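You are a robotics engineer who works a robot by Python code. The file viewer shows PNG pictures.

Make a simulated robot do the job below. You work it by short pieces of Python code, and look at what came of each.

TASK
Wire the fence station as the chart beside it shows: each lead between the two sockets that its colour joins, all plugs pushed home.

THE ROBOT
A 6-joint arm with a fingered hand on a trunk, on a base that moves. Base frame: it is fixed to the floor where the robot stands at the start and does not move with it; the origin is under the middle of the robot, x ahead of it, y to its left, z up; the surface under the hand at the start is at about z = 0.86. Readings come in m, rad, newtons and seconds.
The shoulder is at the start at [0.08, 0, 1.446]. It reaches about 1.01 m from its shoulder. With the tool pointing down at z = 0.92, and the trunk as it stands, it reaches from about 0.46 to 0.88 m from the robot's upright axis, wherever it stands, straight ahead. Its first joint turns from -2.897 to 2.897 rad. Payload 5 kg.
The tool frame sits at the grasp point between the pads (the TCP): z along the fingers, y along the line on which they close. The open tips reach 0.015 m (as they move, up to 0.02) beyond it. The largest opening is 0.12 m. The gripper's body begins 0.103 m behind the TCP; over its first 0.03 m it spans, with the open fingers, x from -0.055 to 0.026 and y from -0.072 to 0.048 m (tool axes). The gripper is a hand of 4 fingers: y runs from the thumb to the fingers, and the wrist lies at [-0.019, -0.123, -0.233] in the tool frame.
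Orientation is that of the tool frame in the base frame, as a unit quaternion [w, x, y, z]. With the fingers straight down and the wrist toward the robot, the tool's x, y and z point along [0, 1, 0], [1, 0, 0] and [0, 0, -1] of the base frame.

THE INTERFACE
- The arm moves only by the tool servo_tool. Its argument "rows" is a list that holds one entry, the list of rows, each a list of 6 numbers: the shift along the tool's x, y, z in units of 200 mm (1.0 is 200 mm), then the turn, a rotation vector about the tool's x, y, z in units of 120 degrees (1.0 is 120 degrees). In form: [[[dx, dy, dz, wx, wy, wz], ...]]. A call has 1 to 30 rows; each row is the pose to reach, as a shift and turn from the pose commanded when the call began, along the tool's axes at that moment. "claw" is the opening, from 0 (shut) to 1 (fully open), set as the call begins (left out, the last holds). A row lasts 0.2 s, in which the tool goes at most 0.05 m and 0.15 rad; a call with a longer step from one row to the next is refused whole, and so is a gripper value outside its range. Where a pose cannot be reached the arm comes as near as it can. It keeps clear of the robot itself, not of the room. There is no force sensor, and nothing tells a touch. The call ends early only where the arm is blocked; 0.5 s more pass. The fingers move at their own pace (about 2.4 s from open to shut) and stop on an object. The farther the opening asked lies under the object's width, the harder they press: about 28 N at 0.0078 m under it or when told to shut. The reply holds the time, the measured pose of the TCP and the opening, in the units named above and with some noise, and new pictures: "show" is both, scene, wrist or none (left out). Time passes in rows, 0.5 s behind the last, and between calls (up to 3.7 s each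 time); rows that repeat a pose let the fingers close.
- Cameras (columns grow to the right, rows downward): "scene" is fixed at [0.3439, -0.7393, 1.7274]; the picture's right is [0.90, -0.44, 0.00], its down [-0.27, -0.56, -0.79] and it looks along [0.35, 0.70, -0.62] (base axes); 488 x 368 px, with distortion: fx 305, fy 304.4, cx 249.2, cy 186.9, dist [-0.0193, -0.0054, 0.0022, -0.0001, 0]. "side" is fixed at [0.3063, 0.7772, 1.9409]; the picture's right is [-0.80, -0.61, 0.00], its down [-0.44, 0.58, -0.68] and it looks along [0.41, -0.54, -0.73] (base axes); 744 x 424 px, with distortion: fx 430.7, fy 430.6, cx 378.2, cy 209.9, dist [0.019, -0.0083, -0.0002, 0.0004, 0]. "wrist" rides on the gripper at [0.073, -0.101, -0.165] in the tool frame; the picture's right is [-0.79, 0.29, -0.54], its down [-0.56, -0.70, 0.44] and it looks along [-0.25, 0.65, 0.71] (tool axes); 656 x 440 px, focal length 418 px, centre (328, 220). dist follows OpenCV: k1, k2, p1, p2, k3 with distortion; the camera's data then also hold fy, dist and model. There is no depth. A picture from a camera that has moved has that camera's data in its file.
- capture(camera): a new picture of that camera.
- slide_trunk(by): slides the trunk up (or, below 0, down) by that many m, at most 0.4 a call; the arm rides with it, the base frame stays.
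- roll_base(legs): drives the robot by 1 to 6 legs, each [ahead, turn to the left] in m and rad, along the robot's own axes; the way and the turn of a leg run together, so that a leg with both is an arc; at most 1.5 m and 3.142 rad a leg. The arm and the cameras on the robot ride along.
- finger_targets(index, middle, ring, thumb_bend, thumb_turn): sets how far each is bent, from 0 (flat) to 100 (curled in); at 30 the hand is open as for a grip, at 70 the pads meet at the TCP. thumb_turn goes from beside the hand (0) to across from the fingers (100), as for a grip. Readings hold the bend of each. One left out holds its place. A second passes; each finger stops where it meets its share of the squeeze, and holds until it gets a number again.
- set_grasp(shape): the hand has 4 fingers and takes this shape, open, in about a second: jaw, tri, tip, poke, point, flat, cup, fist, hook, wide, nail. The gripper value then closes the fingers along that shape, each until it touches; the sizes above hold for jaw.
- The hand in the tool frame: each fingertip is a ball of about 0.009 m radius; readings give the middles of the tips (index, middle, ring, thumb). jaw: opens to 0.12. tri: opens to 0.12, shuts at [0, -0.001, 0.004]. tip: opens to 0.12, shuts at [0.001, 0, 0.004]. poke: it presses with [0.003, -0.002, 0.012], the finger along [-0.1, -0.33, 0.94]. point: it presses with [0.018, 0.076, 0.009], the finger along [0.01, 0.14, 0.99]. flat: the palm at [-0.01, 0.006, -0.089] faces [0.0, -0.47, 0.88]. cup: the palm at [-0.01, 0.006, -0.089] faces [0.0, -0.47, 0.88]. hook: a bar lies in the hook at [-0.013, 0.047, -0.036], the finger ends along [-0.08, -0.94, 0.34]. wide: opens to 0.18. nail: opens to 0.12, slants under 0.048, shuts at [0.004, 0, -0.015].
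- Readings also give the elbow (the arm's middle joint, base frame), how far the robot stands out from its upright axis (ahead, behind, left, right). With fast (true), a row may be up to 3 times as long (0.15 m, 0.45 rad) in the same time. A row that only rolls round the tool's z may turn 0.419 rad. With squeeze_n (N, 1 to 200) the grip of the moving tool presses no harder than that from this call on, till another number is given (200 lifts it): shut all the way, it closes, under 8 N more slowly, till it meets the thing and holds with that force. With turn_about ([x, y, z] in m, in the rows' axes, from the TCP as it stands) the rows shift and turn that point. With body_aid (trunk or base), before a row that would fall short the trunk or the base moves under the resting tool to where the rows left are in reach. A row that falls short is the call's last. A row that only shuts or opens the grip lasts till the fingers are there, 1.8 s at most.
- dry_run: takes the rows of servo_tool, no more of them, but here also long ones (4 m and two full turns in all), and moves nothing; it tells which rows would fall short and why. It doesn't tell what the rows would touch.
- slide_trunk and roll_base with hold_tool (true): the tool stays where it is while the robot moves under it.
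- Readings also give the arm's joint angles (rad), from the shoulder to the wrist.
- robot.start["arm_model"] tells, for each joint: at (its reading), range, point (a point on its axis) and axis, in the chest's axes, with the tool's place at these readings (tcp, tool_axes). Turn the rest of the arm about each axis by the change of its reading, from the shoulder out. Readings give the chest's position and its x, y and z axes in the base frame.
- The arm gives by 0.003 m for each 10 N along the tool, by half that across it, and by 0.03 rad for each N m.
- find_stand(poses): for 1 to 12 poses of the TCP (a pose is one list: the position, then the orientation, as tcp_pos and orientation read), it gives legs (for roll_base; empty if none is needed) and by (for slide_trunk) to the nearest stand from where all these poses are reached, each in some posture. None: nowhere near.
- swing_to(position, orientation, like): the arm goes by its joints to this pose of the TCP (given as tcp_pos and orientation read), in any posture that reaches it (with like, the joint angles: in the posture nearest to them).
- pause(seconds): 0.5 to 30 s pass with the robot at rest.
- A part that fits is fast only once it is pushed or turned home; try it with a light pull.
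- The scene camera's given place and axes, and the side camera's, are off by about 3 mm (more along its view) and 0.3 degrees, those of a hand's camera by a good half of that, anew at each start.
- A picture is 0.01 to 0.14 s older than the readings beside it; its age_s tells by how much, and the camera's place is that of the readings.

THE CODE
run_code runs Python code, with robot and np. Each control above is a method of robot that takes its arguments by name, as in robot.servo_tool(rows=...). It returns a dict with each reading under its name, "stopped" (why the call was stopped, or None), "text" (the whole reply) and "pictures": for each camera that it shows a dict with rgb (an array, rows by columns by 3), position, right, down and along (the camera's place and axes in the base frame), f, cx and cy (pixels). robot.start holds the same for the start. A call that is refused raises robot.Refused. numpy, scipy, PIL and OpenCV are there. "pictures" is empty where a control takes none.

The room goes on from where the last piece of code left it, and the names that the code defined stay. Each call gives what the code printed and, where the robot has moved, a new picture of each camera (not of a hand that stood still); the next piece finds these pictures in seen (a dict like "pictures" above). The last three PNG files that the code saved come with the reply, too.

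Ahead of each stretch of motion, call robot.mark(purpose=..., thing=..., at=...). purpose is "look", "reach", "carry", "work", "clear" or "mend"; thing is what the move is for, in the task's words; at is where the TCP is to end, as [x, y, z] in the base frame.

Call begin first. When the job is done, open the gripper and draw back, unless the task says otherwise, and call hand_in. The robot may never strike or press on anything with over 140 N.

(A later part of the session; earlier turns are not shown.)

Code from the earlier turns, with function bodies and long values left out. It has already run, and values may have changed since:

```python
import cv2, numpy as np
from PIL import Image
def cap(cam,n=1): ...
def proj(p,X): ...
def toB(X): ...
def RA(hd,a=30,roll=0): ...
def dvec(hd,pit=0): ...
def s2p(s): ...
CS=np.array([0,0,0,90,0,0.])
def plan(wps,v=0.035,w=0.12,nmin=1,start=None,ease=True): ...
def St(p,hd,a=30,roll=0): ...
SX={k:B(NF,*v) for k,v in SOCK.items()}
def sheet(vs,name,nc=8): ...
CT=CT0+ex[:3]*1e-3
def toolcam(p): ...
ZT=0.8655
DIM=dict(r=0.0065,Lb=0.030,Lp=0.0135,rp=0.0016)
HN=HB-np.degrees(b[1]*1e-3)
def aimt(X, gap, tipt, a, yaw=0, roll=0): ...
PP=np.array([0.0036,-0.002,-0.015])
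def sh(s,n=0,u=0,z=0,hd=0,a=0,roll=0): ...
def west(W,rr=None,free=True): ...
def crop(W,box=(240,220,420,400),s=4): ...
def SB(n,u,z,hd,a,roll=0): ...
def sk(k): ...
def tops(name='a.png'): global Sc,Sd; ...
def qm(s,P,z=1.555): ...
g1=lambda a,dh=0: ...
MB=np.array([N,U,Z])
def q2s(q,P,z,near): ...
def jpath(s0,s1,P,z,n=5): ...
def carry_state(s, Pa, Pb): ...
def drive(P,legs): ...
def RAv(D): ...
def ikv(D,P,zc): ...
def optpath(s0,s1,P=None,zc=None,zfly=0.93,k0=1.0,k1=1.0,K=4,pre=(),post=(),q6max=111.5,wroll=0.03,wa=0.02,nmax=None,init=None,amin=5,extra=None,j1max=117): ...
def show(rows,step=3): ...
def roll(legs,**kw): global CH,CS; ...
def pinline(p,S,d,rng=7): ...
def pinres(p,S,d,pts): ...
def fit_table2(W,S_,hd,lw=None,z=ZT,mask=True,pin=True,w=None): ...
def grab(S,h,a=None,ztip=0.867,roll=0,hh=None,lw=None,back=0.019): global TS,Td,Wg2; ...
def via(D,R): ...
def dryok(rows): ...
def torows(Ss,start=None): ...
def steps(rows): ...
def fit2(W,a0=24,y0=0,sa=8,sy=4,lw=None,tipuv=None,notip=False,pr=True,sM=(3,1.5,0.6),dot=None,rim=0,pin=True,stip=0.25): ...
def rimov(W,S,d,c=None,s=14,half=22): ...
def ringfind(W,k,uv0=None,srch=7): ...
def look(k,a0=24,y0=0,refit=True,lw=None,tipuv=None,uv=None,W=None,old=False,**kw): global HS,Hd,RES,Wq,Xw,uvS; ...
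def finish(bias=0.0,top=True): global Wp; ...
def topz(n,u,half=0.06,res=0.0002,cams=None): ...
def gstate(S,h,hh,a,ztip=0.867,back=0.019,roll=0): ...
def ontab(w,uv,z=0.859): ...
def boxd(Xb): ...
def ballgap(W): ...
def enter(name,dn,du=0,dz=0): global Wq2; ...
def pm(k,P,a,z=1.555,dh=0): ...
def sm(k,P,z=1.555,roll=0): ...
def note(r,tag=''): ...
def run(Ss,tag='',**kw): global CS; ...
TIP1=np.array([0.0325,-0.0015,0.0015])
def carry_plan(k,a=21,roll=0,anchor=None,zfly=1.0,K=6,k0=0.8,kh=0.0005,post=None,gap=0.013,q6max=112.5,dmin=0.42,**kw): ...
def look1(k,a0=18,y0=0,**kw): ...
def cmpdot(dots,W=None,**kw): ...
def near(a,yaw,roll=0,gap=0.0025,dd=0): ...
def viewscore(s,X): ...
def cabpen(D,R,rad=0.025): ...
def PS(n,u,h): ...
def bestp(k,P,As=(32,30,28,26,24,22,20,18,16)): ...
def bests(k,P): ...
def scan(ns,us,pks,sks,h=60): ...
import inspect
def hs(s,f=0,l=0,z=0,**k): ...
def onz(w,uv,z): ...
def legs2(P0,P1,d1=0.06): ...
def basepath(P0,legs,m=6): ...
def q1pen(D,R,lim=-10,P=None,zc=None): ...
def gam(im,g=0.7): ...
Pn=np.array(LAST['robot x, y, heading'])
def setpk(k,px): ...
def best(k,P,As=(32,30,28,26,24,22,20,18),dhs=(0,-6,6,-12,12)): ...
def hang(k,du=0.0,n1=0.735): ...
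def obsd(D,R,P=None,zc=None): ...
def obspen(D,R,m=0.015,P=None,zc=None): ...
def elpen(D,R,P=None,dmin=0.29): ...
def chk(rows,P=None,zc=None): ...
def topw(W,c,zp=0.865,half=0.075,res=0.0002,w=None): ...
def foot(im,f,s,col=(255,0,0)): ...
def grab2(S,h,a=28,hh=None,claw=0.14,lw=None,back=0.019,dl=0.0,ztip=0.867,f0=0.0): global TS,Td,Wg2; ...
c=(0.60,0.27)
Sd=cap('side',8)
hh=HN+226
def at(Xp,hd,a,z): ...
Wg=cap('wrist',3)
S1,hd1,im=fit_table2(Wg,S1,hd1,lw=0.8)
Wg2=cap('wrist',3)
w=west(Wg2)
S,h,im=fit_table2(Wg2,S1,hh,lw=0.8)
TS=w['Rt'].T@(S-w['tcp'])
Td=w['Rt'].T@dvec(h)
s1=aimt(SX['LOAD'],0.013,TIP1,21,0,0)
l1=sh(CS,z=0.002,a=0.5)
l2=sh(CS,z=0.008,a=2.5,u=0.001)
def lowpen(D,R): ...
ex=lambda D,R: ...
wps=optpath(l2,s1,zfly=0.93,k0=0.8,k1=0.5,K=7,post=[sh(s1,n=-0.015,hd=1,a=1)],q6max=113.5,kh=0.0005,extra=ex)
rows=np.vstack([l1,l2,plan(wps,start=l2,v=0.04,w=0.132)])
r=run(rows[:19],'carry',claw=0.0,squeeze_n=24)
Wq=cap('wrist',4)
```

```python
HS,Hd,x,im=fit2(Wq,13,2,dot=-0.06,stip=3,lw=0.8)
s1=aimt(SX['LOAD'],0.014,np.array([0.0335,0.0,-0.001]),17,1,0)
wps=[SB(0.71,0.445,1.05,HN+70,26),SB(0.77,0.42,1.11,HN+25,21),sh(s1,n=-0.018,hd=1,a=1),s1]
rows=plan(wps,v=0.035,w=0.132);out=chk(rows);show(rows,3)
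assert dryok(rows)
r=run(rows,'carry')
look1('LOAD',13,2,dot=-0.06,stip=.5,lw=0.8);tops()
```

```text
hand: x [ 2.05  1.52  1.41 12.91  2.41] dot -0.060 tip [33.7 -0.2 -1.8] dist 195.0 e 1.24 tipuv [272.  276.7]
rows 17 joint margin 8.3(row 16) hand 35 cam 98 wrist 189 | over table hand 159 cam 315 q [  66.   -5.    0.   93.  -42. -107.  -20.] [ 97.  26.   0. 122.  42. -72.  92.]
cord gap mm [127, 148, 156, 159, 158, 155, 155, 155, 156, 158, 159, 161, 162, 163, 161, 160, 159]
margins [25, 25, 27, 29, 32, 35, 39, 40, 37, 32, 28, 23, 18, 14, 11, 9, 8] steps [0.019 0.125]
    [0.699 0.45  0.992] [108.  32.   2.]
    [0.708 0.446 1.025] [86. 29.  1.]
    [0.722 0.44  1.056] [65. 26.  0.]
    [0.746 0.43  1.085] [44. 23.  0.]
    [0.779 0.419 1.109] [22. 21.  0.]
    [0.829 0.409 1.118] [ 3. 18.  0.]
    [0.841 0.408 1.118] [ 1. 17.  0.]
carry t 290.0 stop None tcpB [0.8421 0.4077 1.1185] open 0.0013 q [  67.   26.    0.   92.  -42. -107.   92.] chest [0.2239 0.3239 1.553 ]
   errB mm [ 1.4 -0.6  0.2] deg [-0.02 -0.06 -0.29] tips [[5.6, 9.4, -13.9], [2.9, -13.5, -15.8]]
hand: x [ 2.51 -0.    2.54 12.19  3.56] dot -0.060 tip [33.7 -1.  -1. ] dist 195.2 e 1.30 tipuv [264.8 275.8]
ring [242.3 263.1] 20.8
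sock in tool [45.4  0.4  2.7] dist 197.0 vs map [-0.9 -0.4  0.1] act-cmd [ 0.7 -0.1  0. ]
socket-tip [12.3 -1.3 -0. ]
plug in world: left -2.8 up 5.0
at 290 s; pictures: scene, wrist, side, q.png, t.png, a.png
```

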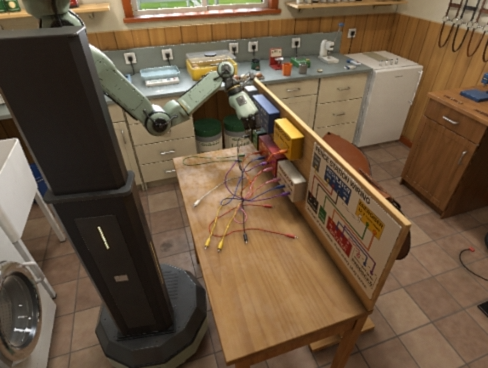

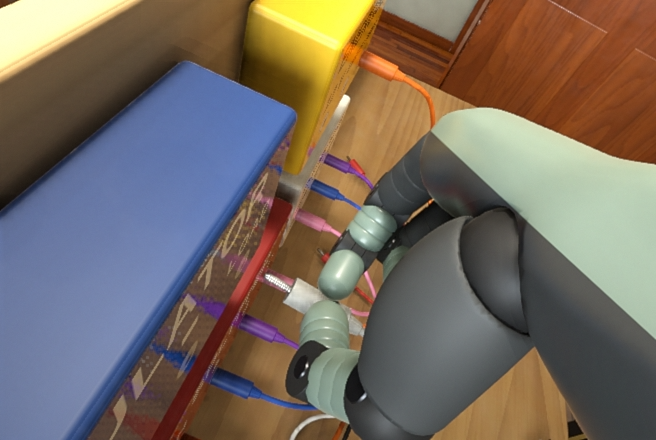

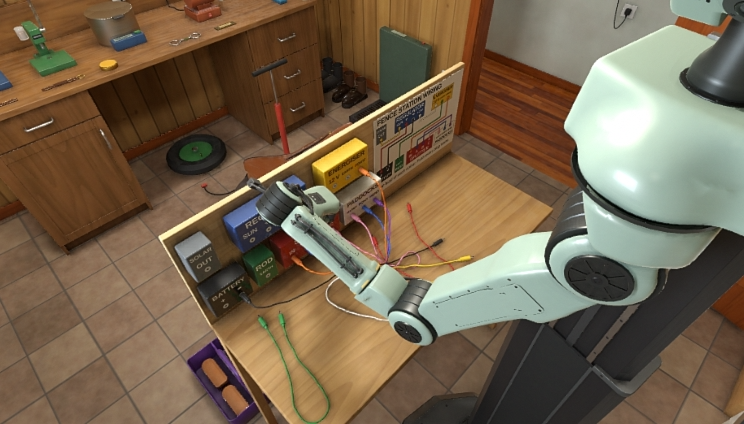

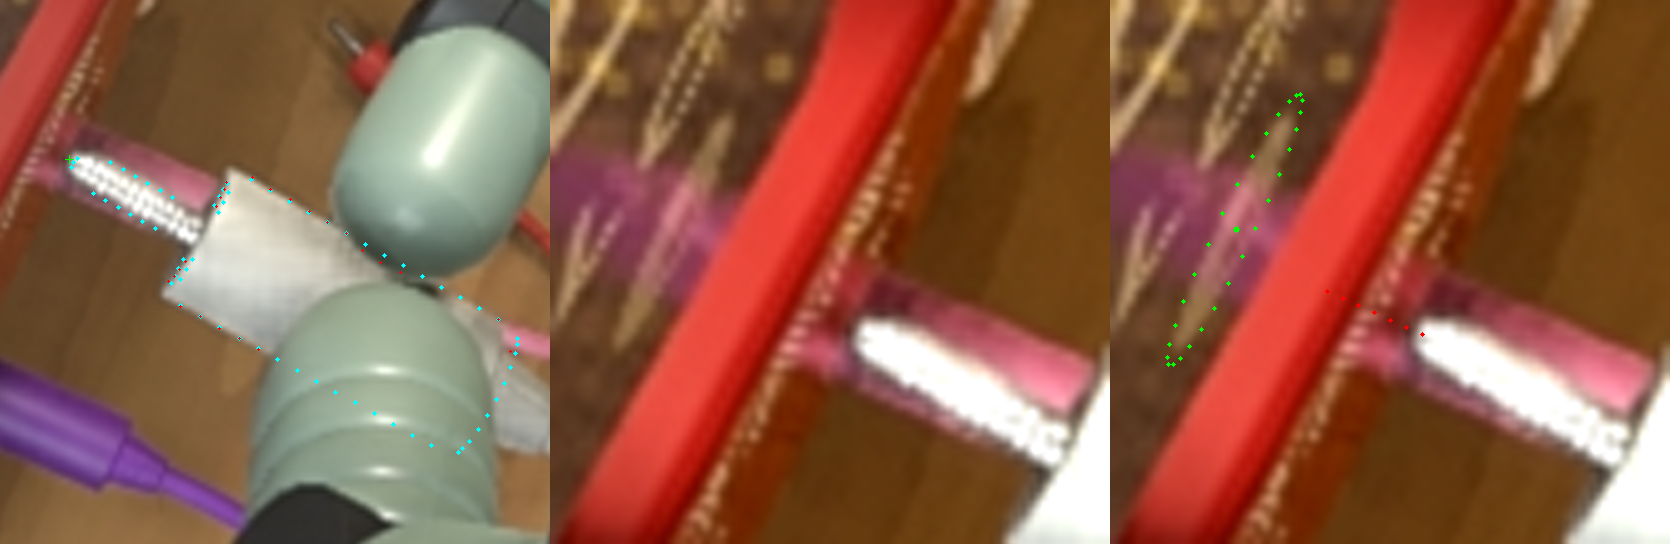

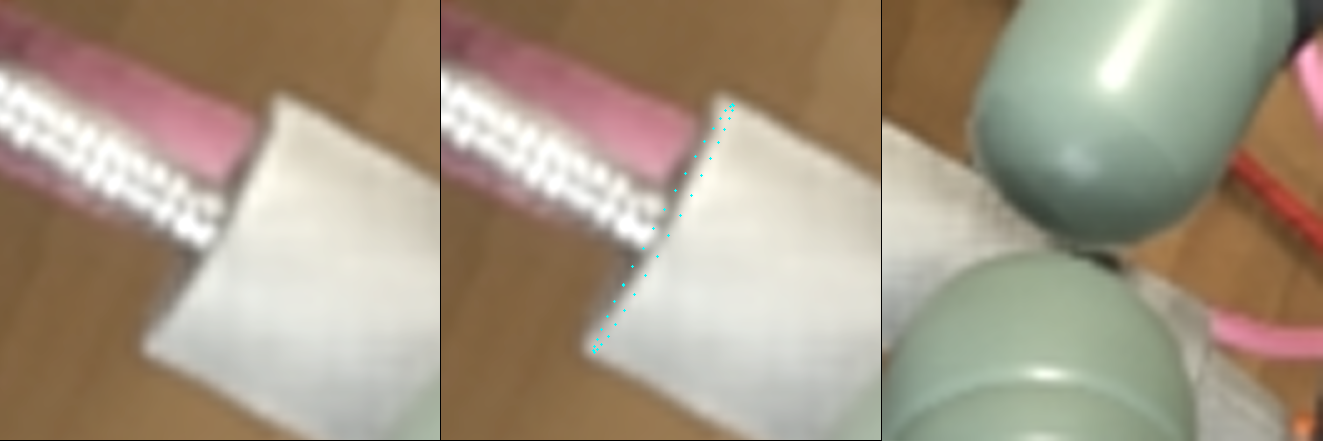

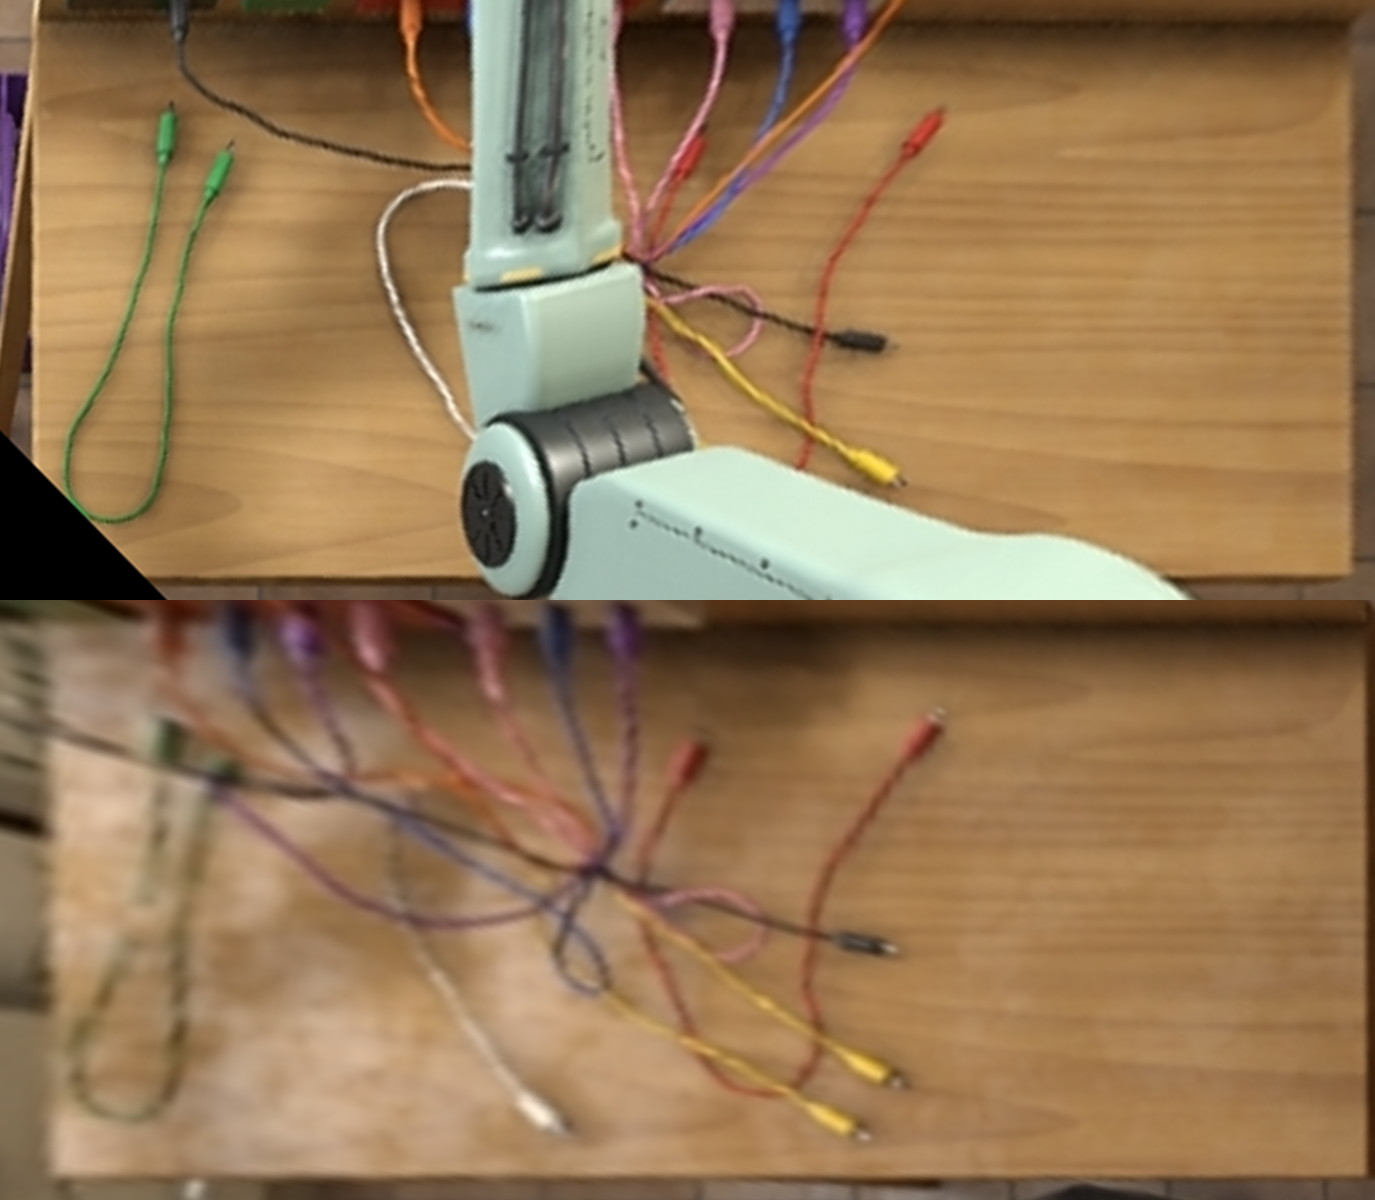

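```python
Wq=cap('wrist',6)
p=toolcam(Wq);vs=[];vs2=[]
for dt in (-0.06,-0.10,-0.14):
    S_,d_,x,im=fit2(Wq,11,2,dot=dt,stip=.6,lw=0.8,sM=(3,3,3))
    if not vs: c=proj(p,S_)[0];c2=proj(p,S_-0.03*d_)[0]
    a,b=rimov(Wq,S_,d_,c,s=10,half=20);vs.append(b);a2,b2=rimov(Wq,S_-0.03*d_,d_,c2,s=10,half=20);vs2.append(b2)
    print('   M',((S_-0.018*d_)*1e3).round(1))
sheet([a]+vs+[a2]+vs2,'t.png',4)
Image.fromarray(gam(crop(Wq,(255,245,385,345),10),0.9)).save('g.png')
Sc=cap('scene',8);Image.fromarray(gam(crop(Sc,(190,90,310,250),7))).save('b.png')
print(DIM)
```

```text
hand: x [ 2.53 -1.2   0.41 11.8   4.05] dot -0.060 tip [34.7 -2.  -3.1] dist 192.8 e 1.18 tipuv [264.4 274.9]
   M [ 3.9 -4.2 -9.5]
hand: x [ 2.48 -1.03  0.75  9.85  2.93] dot -0.100 tip [34.7 -2.4 -3.9] dist 191.9 e 1.26 tipuv [264.4 274.9]
   M [ 3.7 -4.  -9.2]
hand: x [ 2.47 -0.86  1.    7.95  1.69] dot -0.139 tip [34.8 -2.9 -4.7] dist 191.0 e 1.34 tipuv [264.5 274.8]
   M [ 3.6 -3.9 -9. ]
{'r': 0.0065, 'Lb': 0.03, 'Lp': 0.0135, 'rp': 0.0016}
at 290 s; pictures: t.png, g.png, b.png
```

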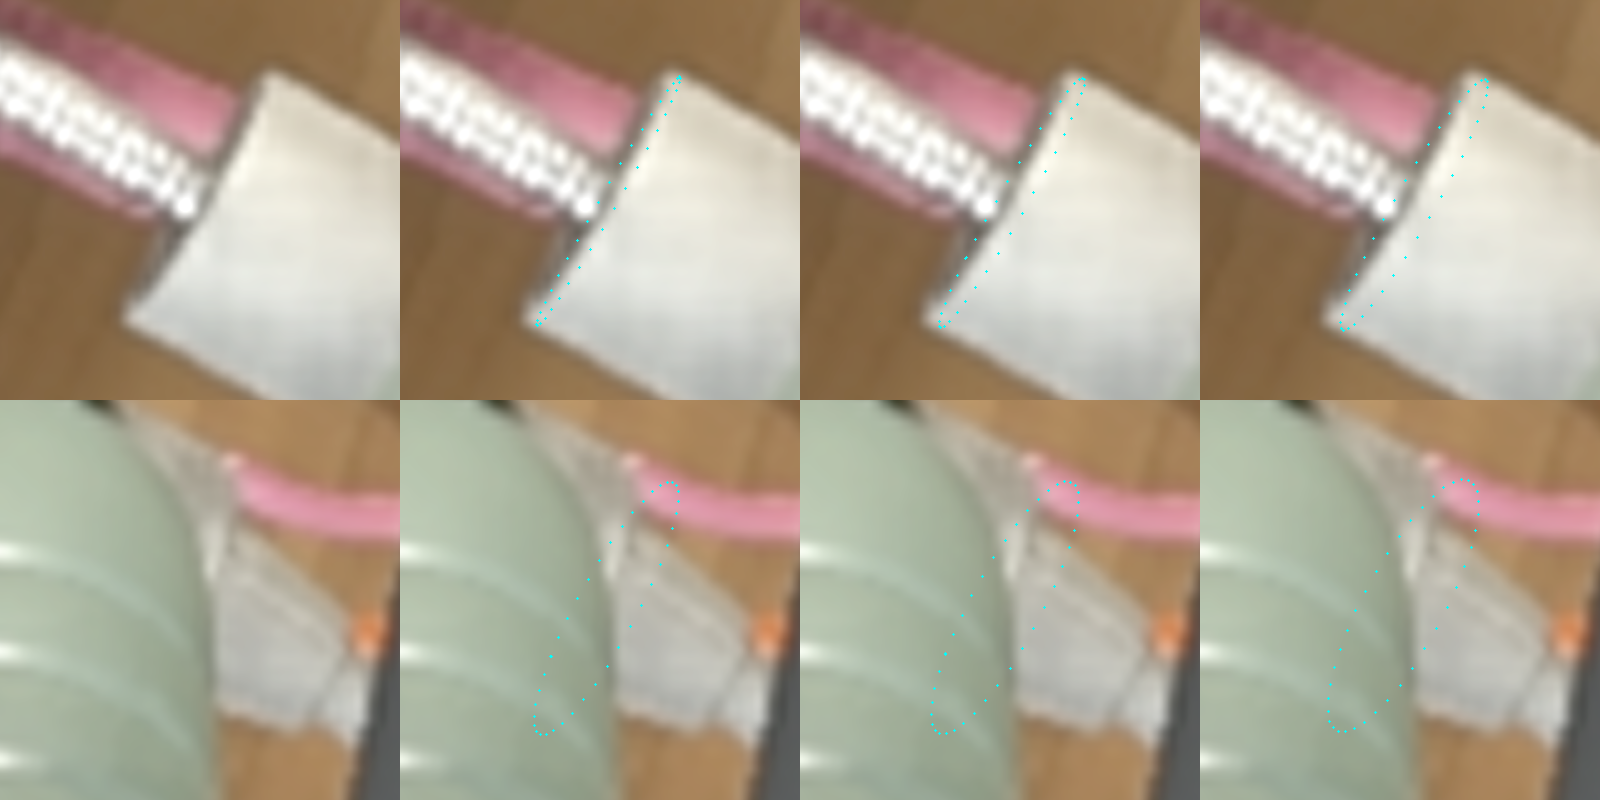

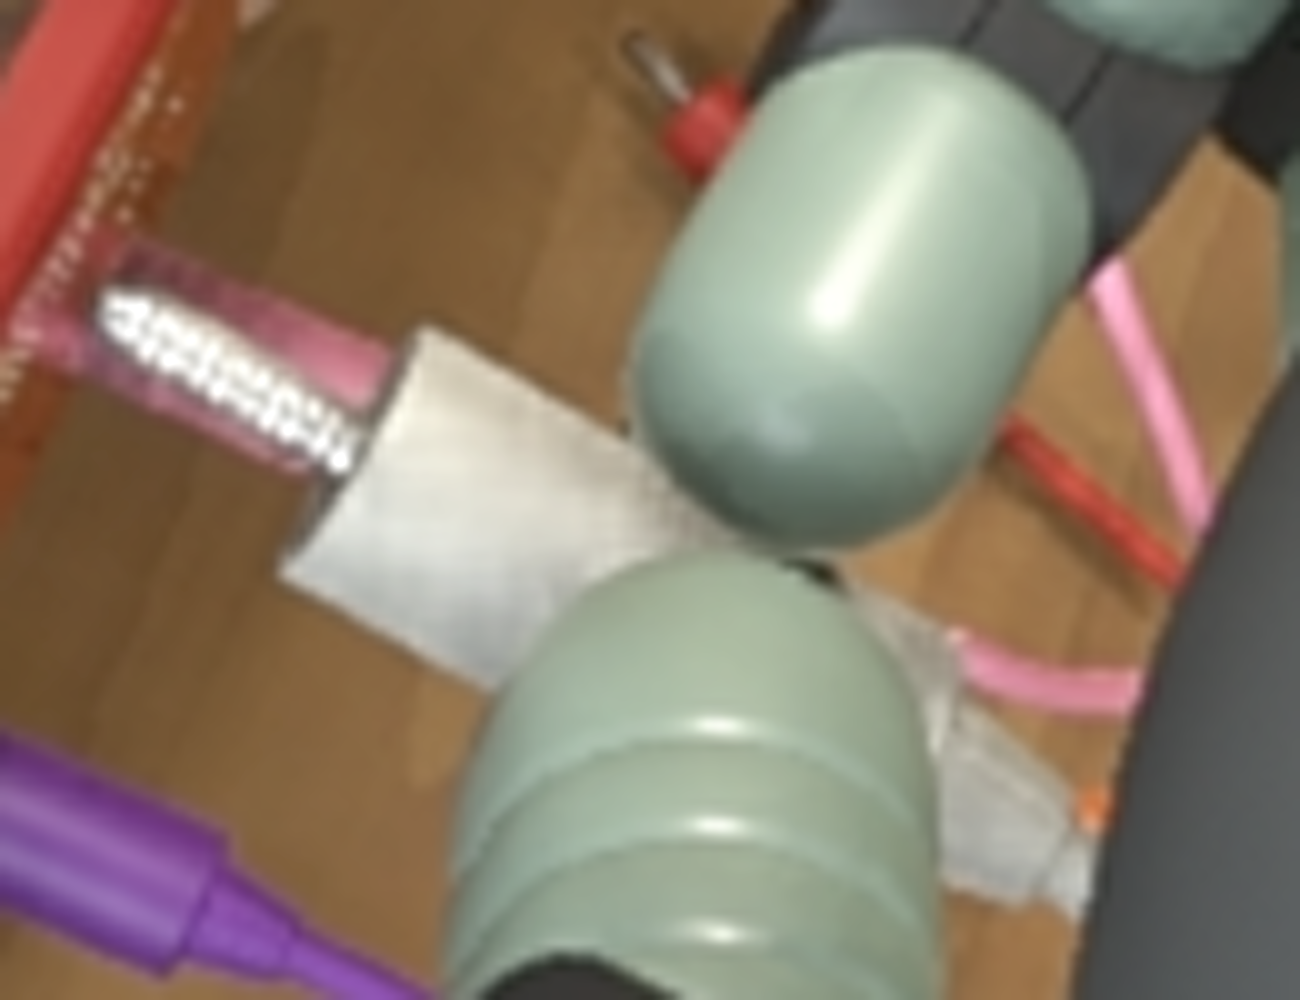

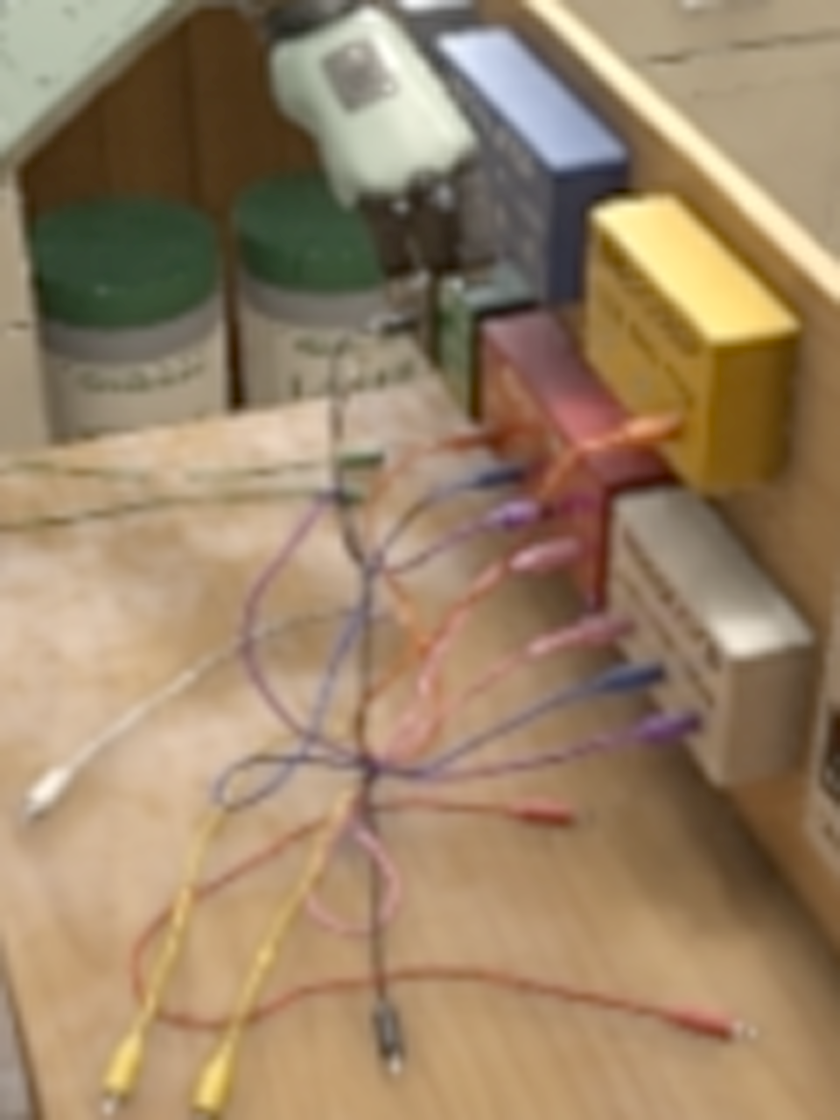

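```python
from scipy.ndimage import map_coordinates
def lin(W): 
    im=W['rgb'].astype(float)/255;return np.where(im<0.04045,im/12.92,((im+0.055)/1.055)**2.4)
def edgefit(W,p0,p1,ch=2,half=4,n=15,sign=1):
    # sub-pixel edge between p0 and p1, by the steepest slope of the blue channel
    I=W['rgb'][...,ch].astype(float);p0=np.array(p0,float);p1=np.array(p1,float);t=(p1-p0)/np.linalg.norm(p1-p0);nn=np.array([-t[1],t[0]]);pts=[]
    s=np.arange(-half,half+1e-6,0.1)
    for f in np.linspace(0,1,n):
        c=p0+(p1-p0)*f;v=np.mean([map_coordinates(I,[(c[1]+t[1]*k+s*nn[1]),(c[0]+t[0]*k+s*nn[0])],order=3) for k in(-0.5,0,0.5)],0)
        g=np.gradient(v)*sign;i=g.argmax();m=(abs(s-s[i])<1.2);gg=np.maximum(g[m]-0.4*g[i],0);pts.append(c+nn*(s[m]*gg).sum()/gg.sum())
    return np.array(pts)
def linefit(pts):
    c=pts.mean(0);u,s,vt=np.linalg.svd(pts-c);return c,vt[0]*np.sign(vt[0][0]),s[1]/np.sqrt(len(pts))
def zoomgrid(W,box,s=12):
    im=gam(crop(W,box,s),0.9).copy()
    for x in range((box[0]//10+1)*10,box[2],10): cv2.line(im,(int((x-box[0]+0.5)*s),0),(int((x-box[0]+0.5)*s),12),(0,255,0),1);cv2.putText(im,str(x),(int((x-box[0]+0.5)*s)-14,26),0,0.45,(0,255,0),1)
    for y in range((box[1]//10+1)*10,box[3],10): cv2.line(im,(0,int((y-box[1]+0.5)*s)),(12,int((y-box[1]+0.5)*s)),(0,255,0),1);cv2.putText(im,str(y),(14,int((y-box[1]+0.5)*s)+5),0,0.45,(0,255,0),1)
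    return im
Image.fromarray(zoomgrid(Wg,(255,262,380,335),12)).save('b.png');Image.fromarray(zoomgrid(Wq,(255,262,380,342),12)).save('c.png')
```

```text
at 290 s; pictures: b.png, c.png
```

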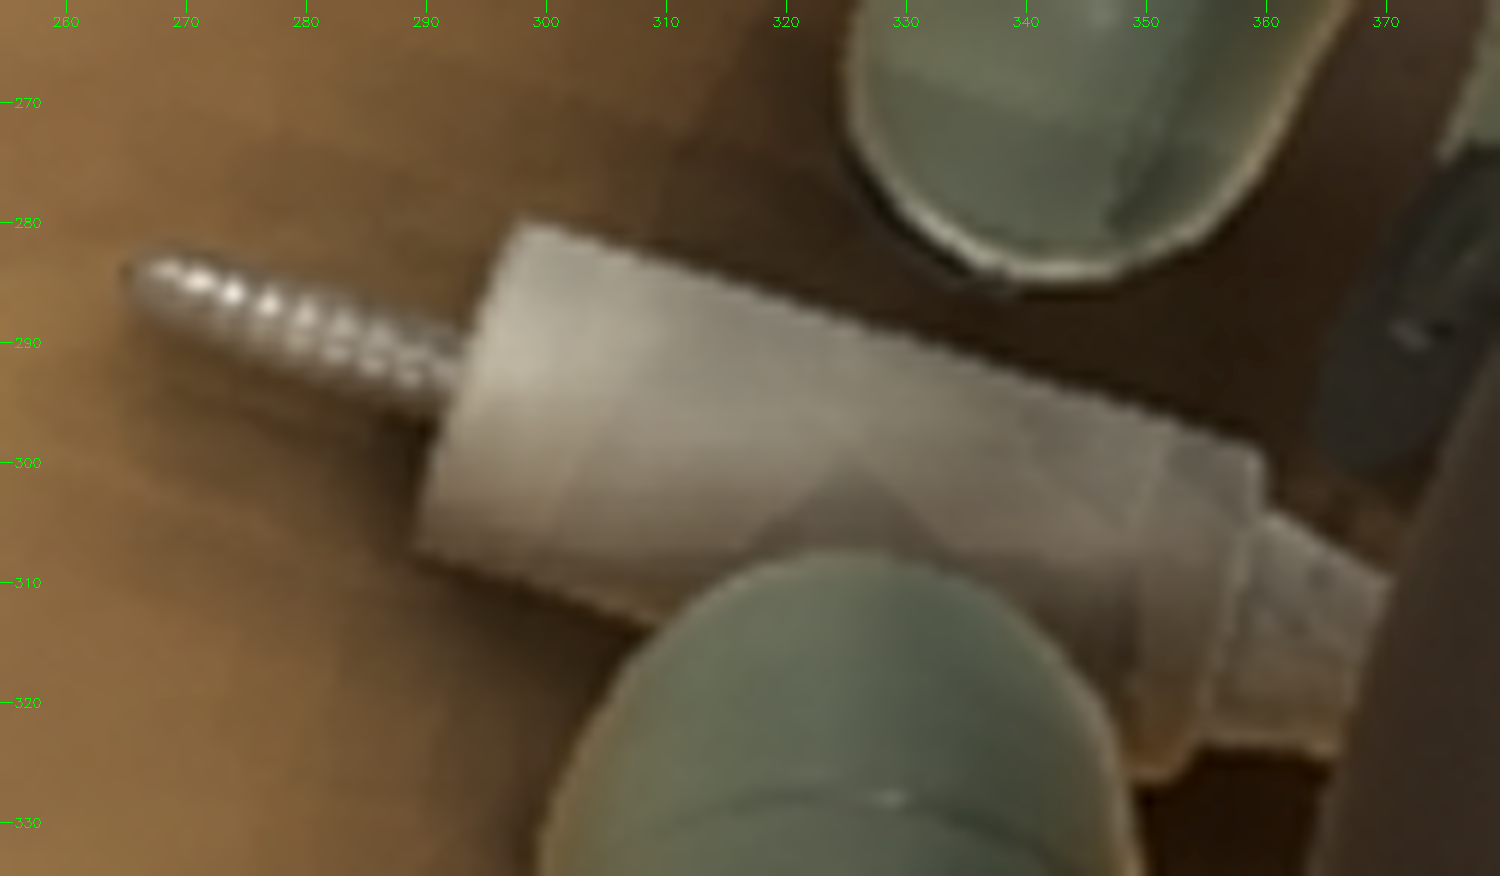

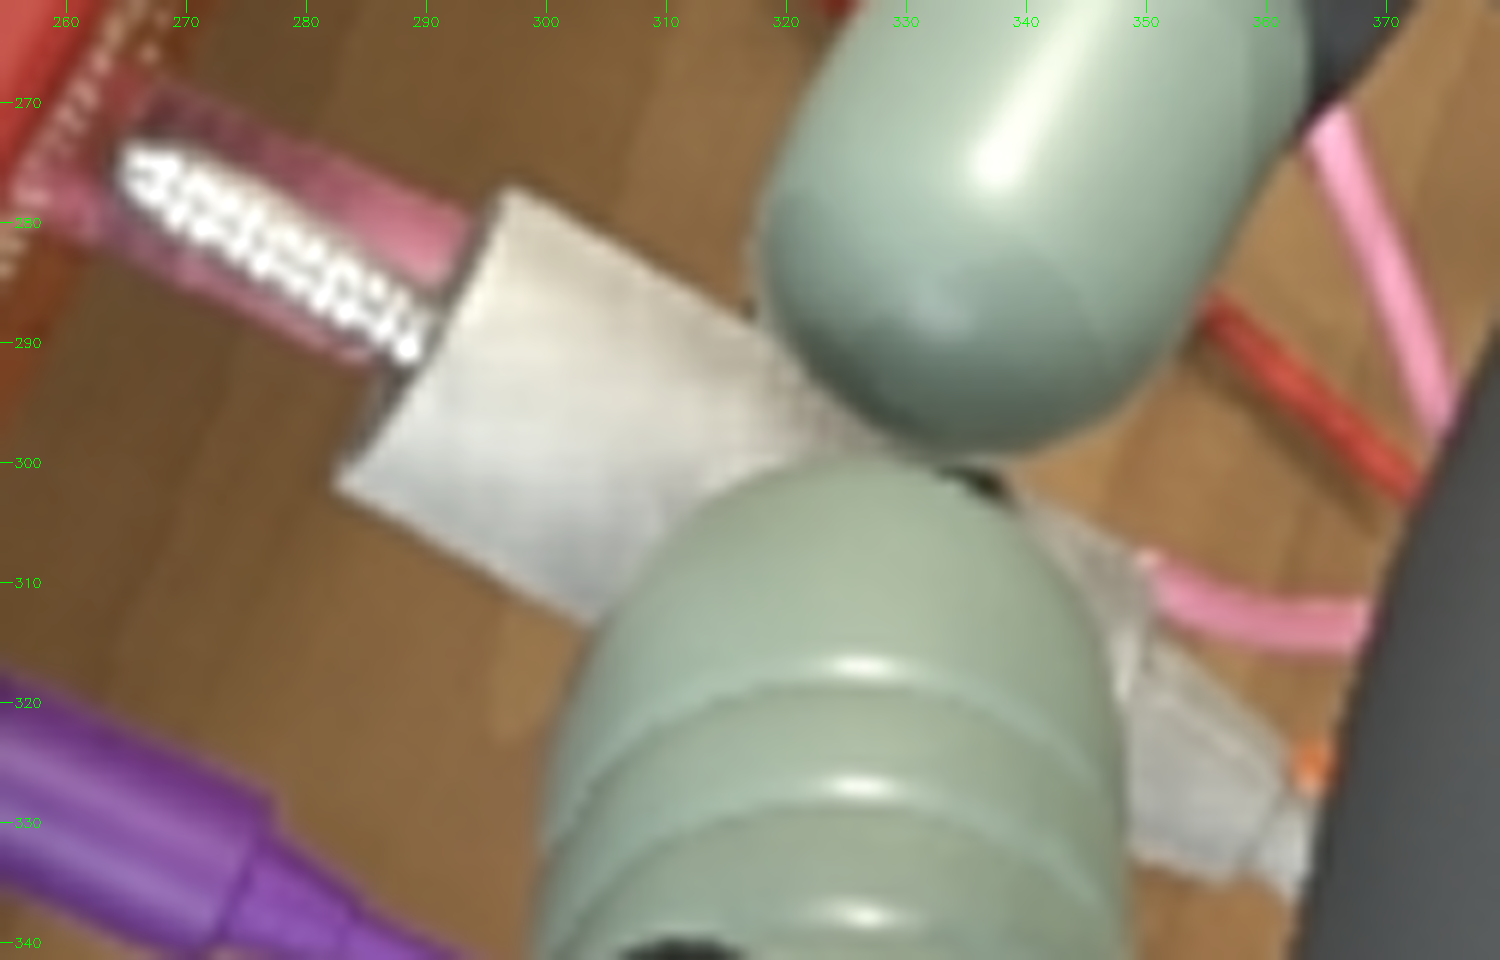

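```python
sd=SB(0.668,0.525,0.8625,HN+5,13)
wps=[sh(CS,n=-0.07,z=-0.02,u=0.01),SB(0.68,0.50,0.97,HN+4,14),sh(sd,z=0.025),sd]
rows=plan(wps,v=0.04,w=0.13);out=chk(rows);show(rows,2)
assert dryok(rows)
robot.mark(purpose='mend',thing='white lead, first plug: set down to grip anew',at=sd[:3].tolist())
r=run(rows,'setdown')
cap('wrist');Wg=cap('wrist',3);w=west(Wg);S0=onz(w,(290,290),ZT);S1,hd1,im=fit_table2(Wg,S0,CS[3]-4,lw=0.8);sheet([crop(Wg,s=3),im],'g.png');tops()
```

```text
rows 11 joint margin 5.9(row 2) hand 54 cam 100 wrist 198 | over table hand 58 cam 180 q [  46.    6.    0.   78.  -43. -109.   92.] [ 66.  24.   0. 103. -38. -94. 124.]
cord gap mm [163, 167, 175, 186, 196, 205, 213, 223, 232, 240, 242]
margins [7, 6, 6, 6, 7, 8, 10, 12, 16, 19, 21] steps [0.037 0.015]
    [0.822 0.412 1.112] [ 1. 17.  0.]
    [0.763 0.433 1.076] [ 2. 16.  0.]
    [0.72  0.464 1.026] [ 3. 15.  0.]
    [0.687 0.496 0.969] [ 4. 14.  0.]
    [0.671 0.52  0.902] [ 5. 13.  0.]
    [0.668 0.525 0.862] [ 5. 13.  0.]
    [0.668 0.525 0.862] [ 5. 13.  0.]
setdown t 293.1 stop None tcpB [0.6687 0.5245 0.861 ] open 0.0002 q [ 46.   7.   0.  77. -38. -94. 125.] chest [0.2238 0.3238 1.5531]
   errB mm [ 0.7 -0.5 -1.5] deg [-0.15 -0.11 -0.12] tips [[4.7, 8.9, -12.5], [2.3, -12.6, -15.3]]
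[(717, [-0.1, 2.9, 0.2]), (711, [-0.1, 2.9, 0.5])]
plug [0.6881 0.5287 0.8655] hd rel 7.7
at 293 s; pictures: scene, wrist, side, g.png, a.png
```

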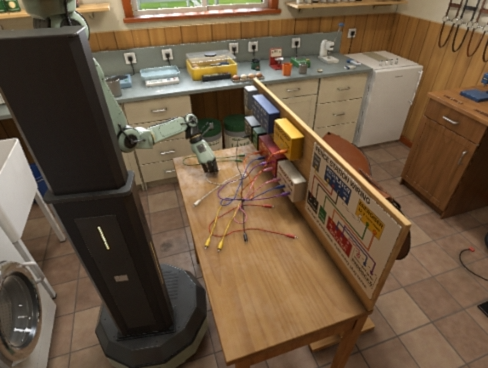

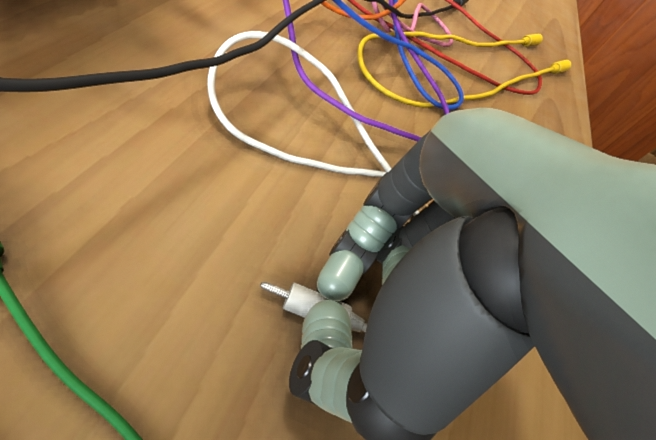

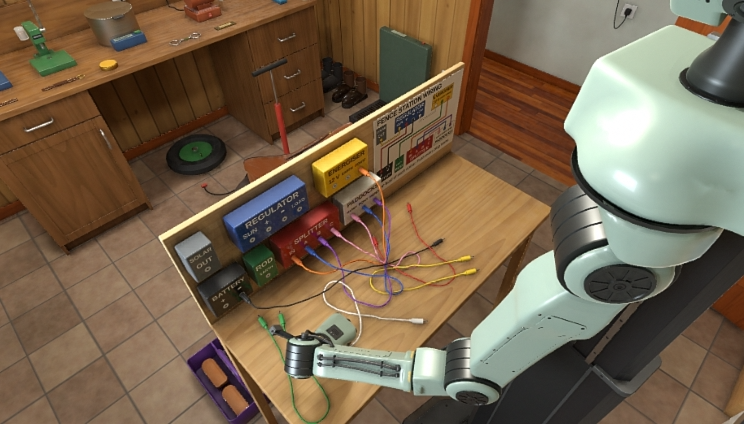

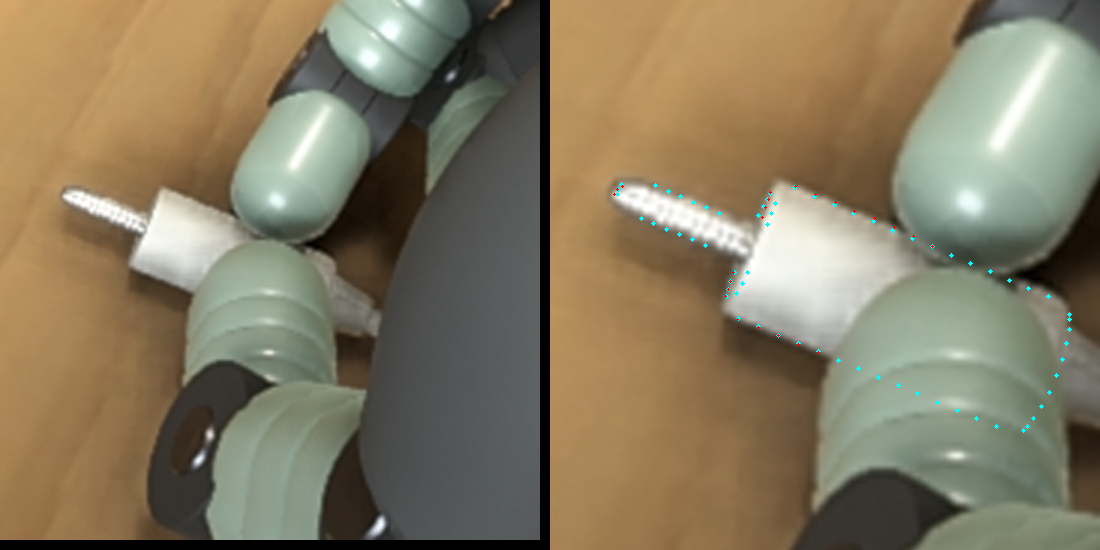

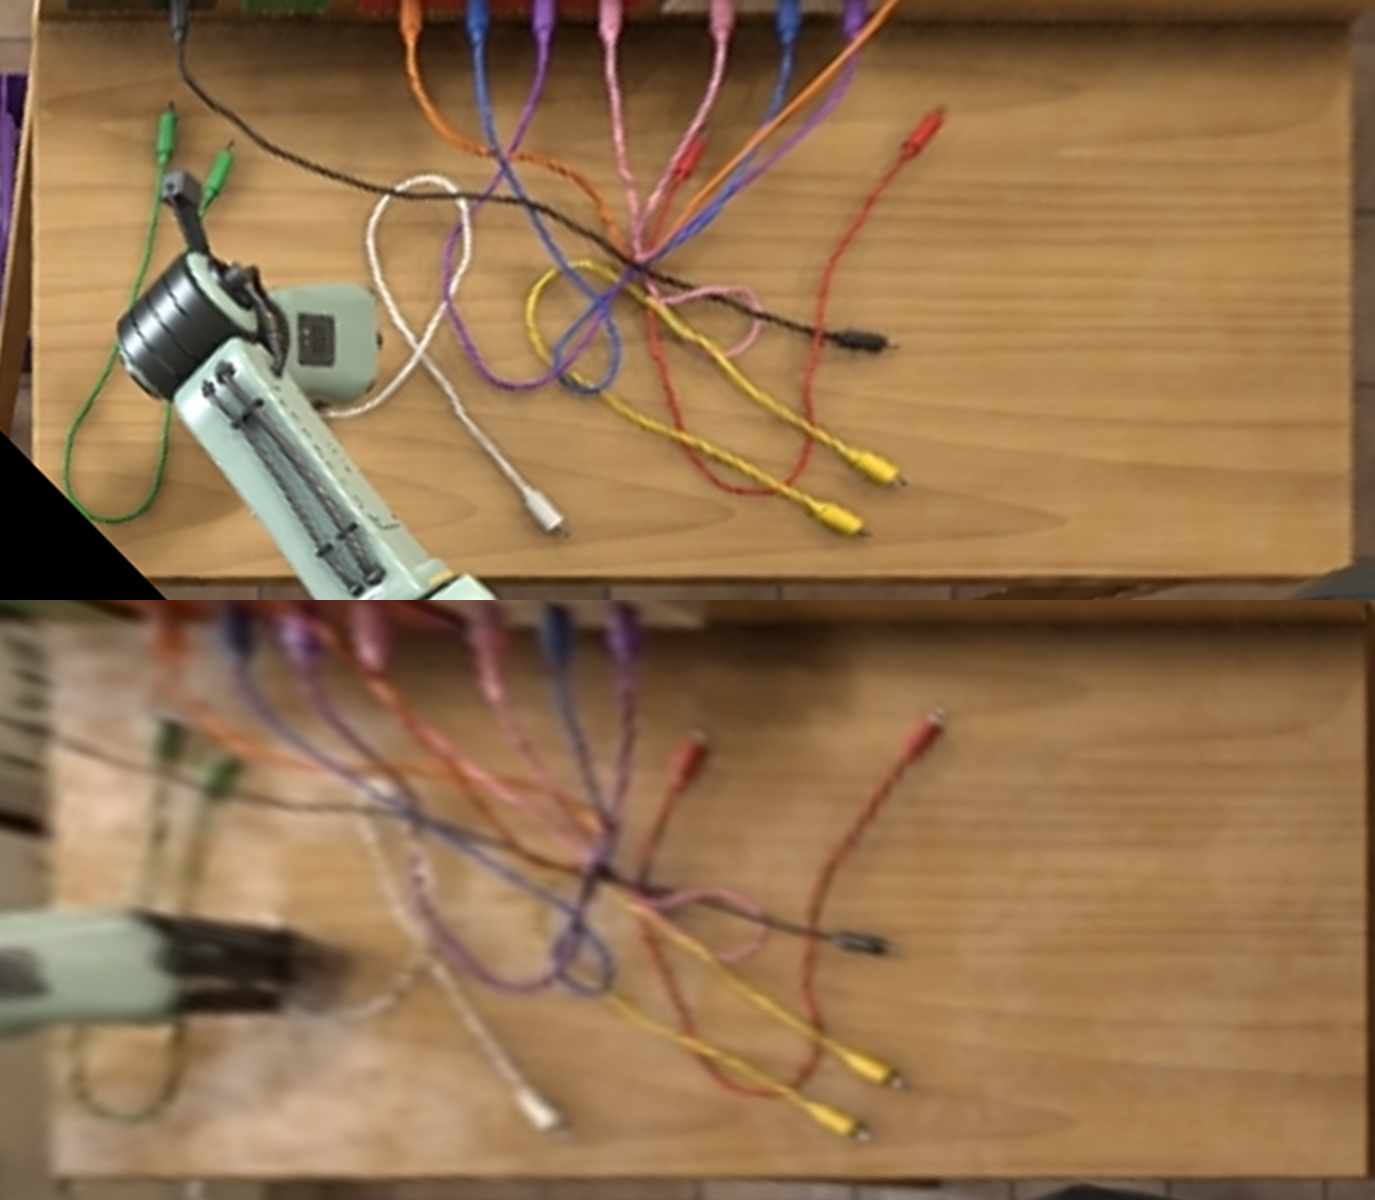

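```python
p,R=s2p(CS);Xc=p+R@PP;print(toB(Xc))
X=S1-0.019*dvec(hd1)
def at(Xp,hd,a,z): Xp=np.array(Xp);Xp[2]=0.867+z;return St(Xp-RA(hd,a,0)@PP,hd,a,0)
rows=np.array([at(Xc,CS[3],13,0.010),at(Xc,CS[3],15,0.011),at((Xc+X)/2,CS[3]+1,21,0.012),at(X,hd1,26,0.012),at(X,hd1,28,0.011)]);o=chk(rows)
r=run(rows,'open',claw=0.16,squeeze_n=200)
cap('wrist');Wg=cap('wrist',3);S1,hd1,im=fit_table2(Wg,S1,hd1,lw=0.8);sheet([crop(Wg,s=3),im],'g.png')
```

```text
[0.668  0.527  0.8779]
rows 5 joint margin 21.0(row 0) hand 199 cam 190 wrist 298 | over table hand 38 cam 179 q [ 43.   0.   0.  78. -46. -94. 124.] [ 46.   7.   0.  82. -38. -83. 136.]
cord gap mm [243, 243, 243, 242, 243]
margins [21, 22, 26, 31, 32] steps [0.003 0.106]
open t 295.5 stop None tcpB [0.674  0.5231 0.8626] open 0.0203 q [ 43.   1.   0.  81. -46. -83. 136.] chest [0.224  0.3239 1.5531]
   errB mm [ 0.7 -1.6 -0.5] deg [-0.08 -0.03  0.16] tips [[3.8, 19.2, -13.9], [2.7, -19.4, -16.0]]
[(786, [1.1, 8.8, 19.1]), (13, [-2.4, 4.7, 7.9])]
plug [0.6881 0.5376 0.8655] hd rel 26.6
at 296 s; pictures: scene, wrist, side, g.png
```

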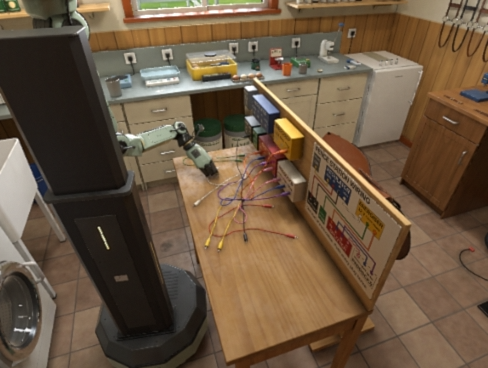

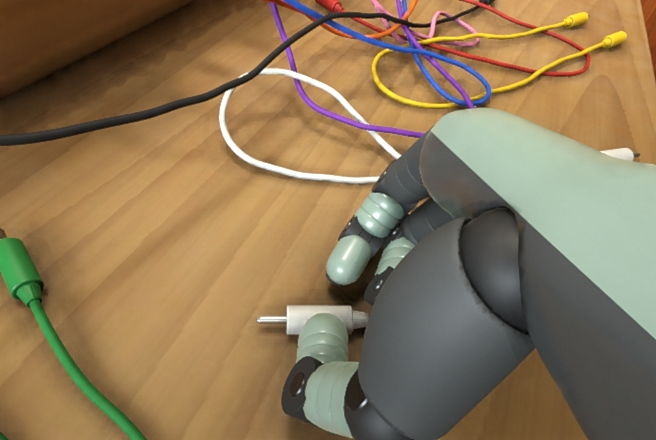

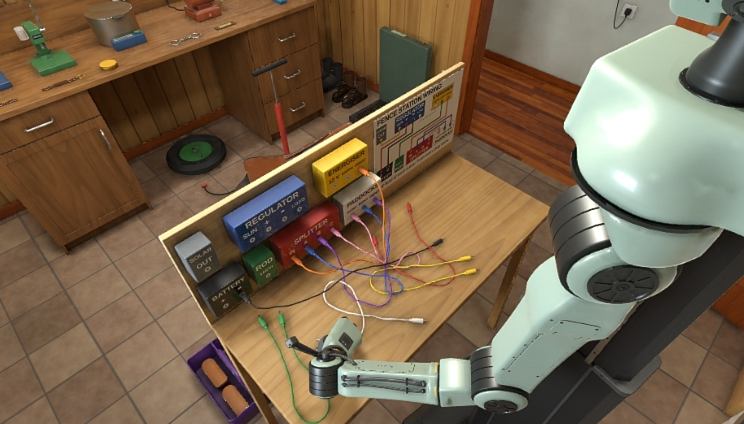

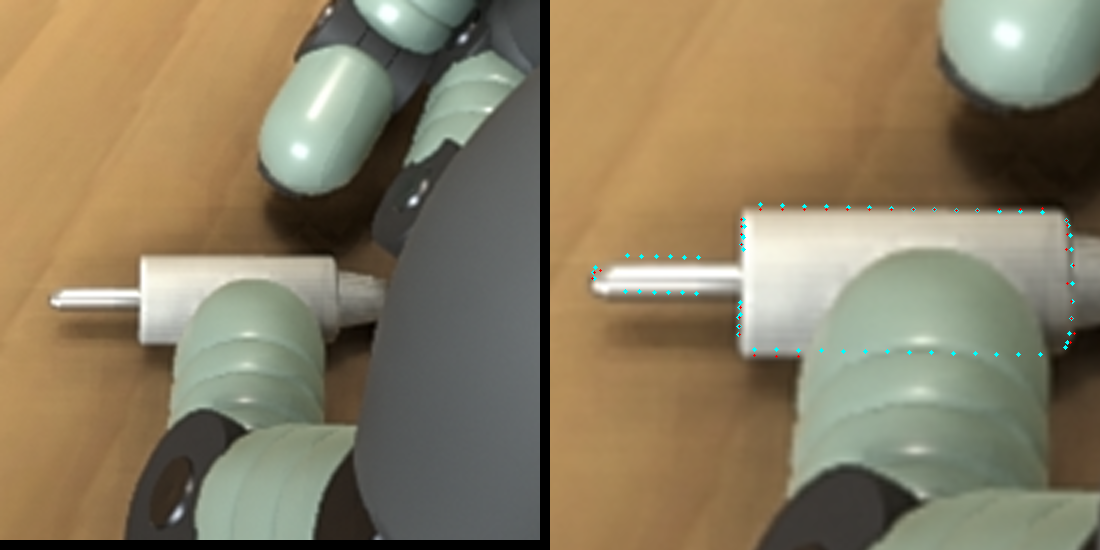

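```python
S1=S1+dvec(hd1+90)*0.0004;hd1=HN+28
robot.mark(purpose='reach',thing='white lead, first plug',at=gstate(S1,hd1,HN+26,28)[:3].tolist())
grab(S1,hd1,a=28,hh=HN+26,lw=0.8,ztip=0.866,back=0.018)
```

```text
rows 5 joint margin 34.3(row 0) hand 190 cam 240 wrist 357 | over table hand 26 cam 172 q [ 43.  -6.   0.  82. -46. -81. 121.] [ 47.  -1.   0.  86. -45. -66. 134.]
down t 297.0 stop None tcpB [0.6779 0.5294 0.8547] open 0.0207 q [ 47.  -6.   0.  86. -45. -66. 122.] chest [0.2223 0.3226 1.5536]
   errB mm [2.3 0.  3.6] deg [-0.09 -0.42  0.  ] tips [[3.1, 18.8, -15.0], [3.9, -19.7, -16.9]]
close5 t 297.7 stop None tcpB [0.6766 0.5296 0.8551] open 0.0107 q [ 47.  -6.   0.  86. -45. -66. 121.] chest [0.2218 0.3228 1.5536]
   errB mm [1.  0.2 4. ] deg [-0.1  -0.31 -0.1 ] tips [[5.4, 13.0, -14.4], [4.2, -16.4, -16.4]]
[74.0, 93.0, 95.0, 48.0, 100.0]
[(1027, [1.6, -0.7, 21.0]), (1022, [1.6, -0.7, 21.0])]
plug [0.6896 0.5374 0.8655] hd rel 28.5
S [17.1479 -0.8833 -2.569 ] M [  1.3041  -0.0676 -11.0725] [28.223  -2.5972] tcp z 0.8551289512286906 PP z 0.8700339607902164
at 298 s; pictures: scene, wrist, side, g.png
```

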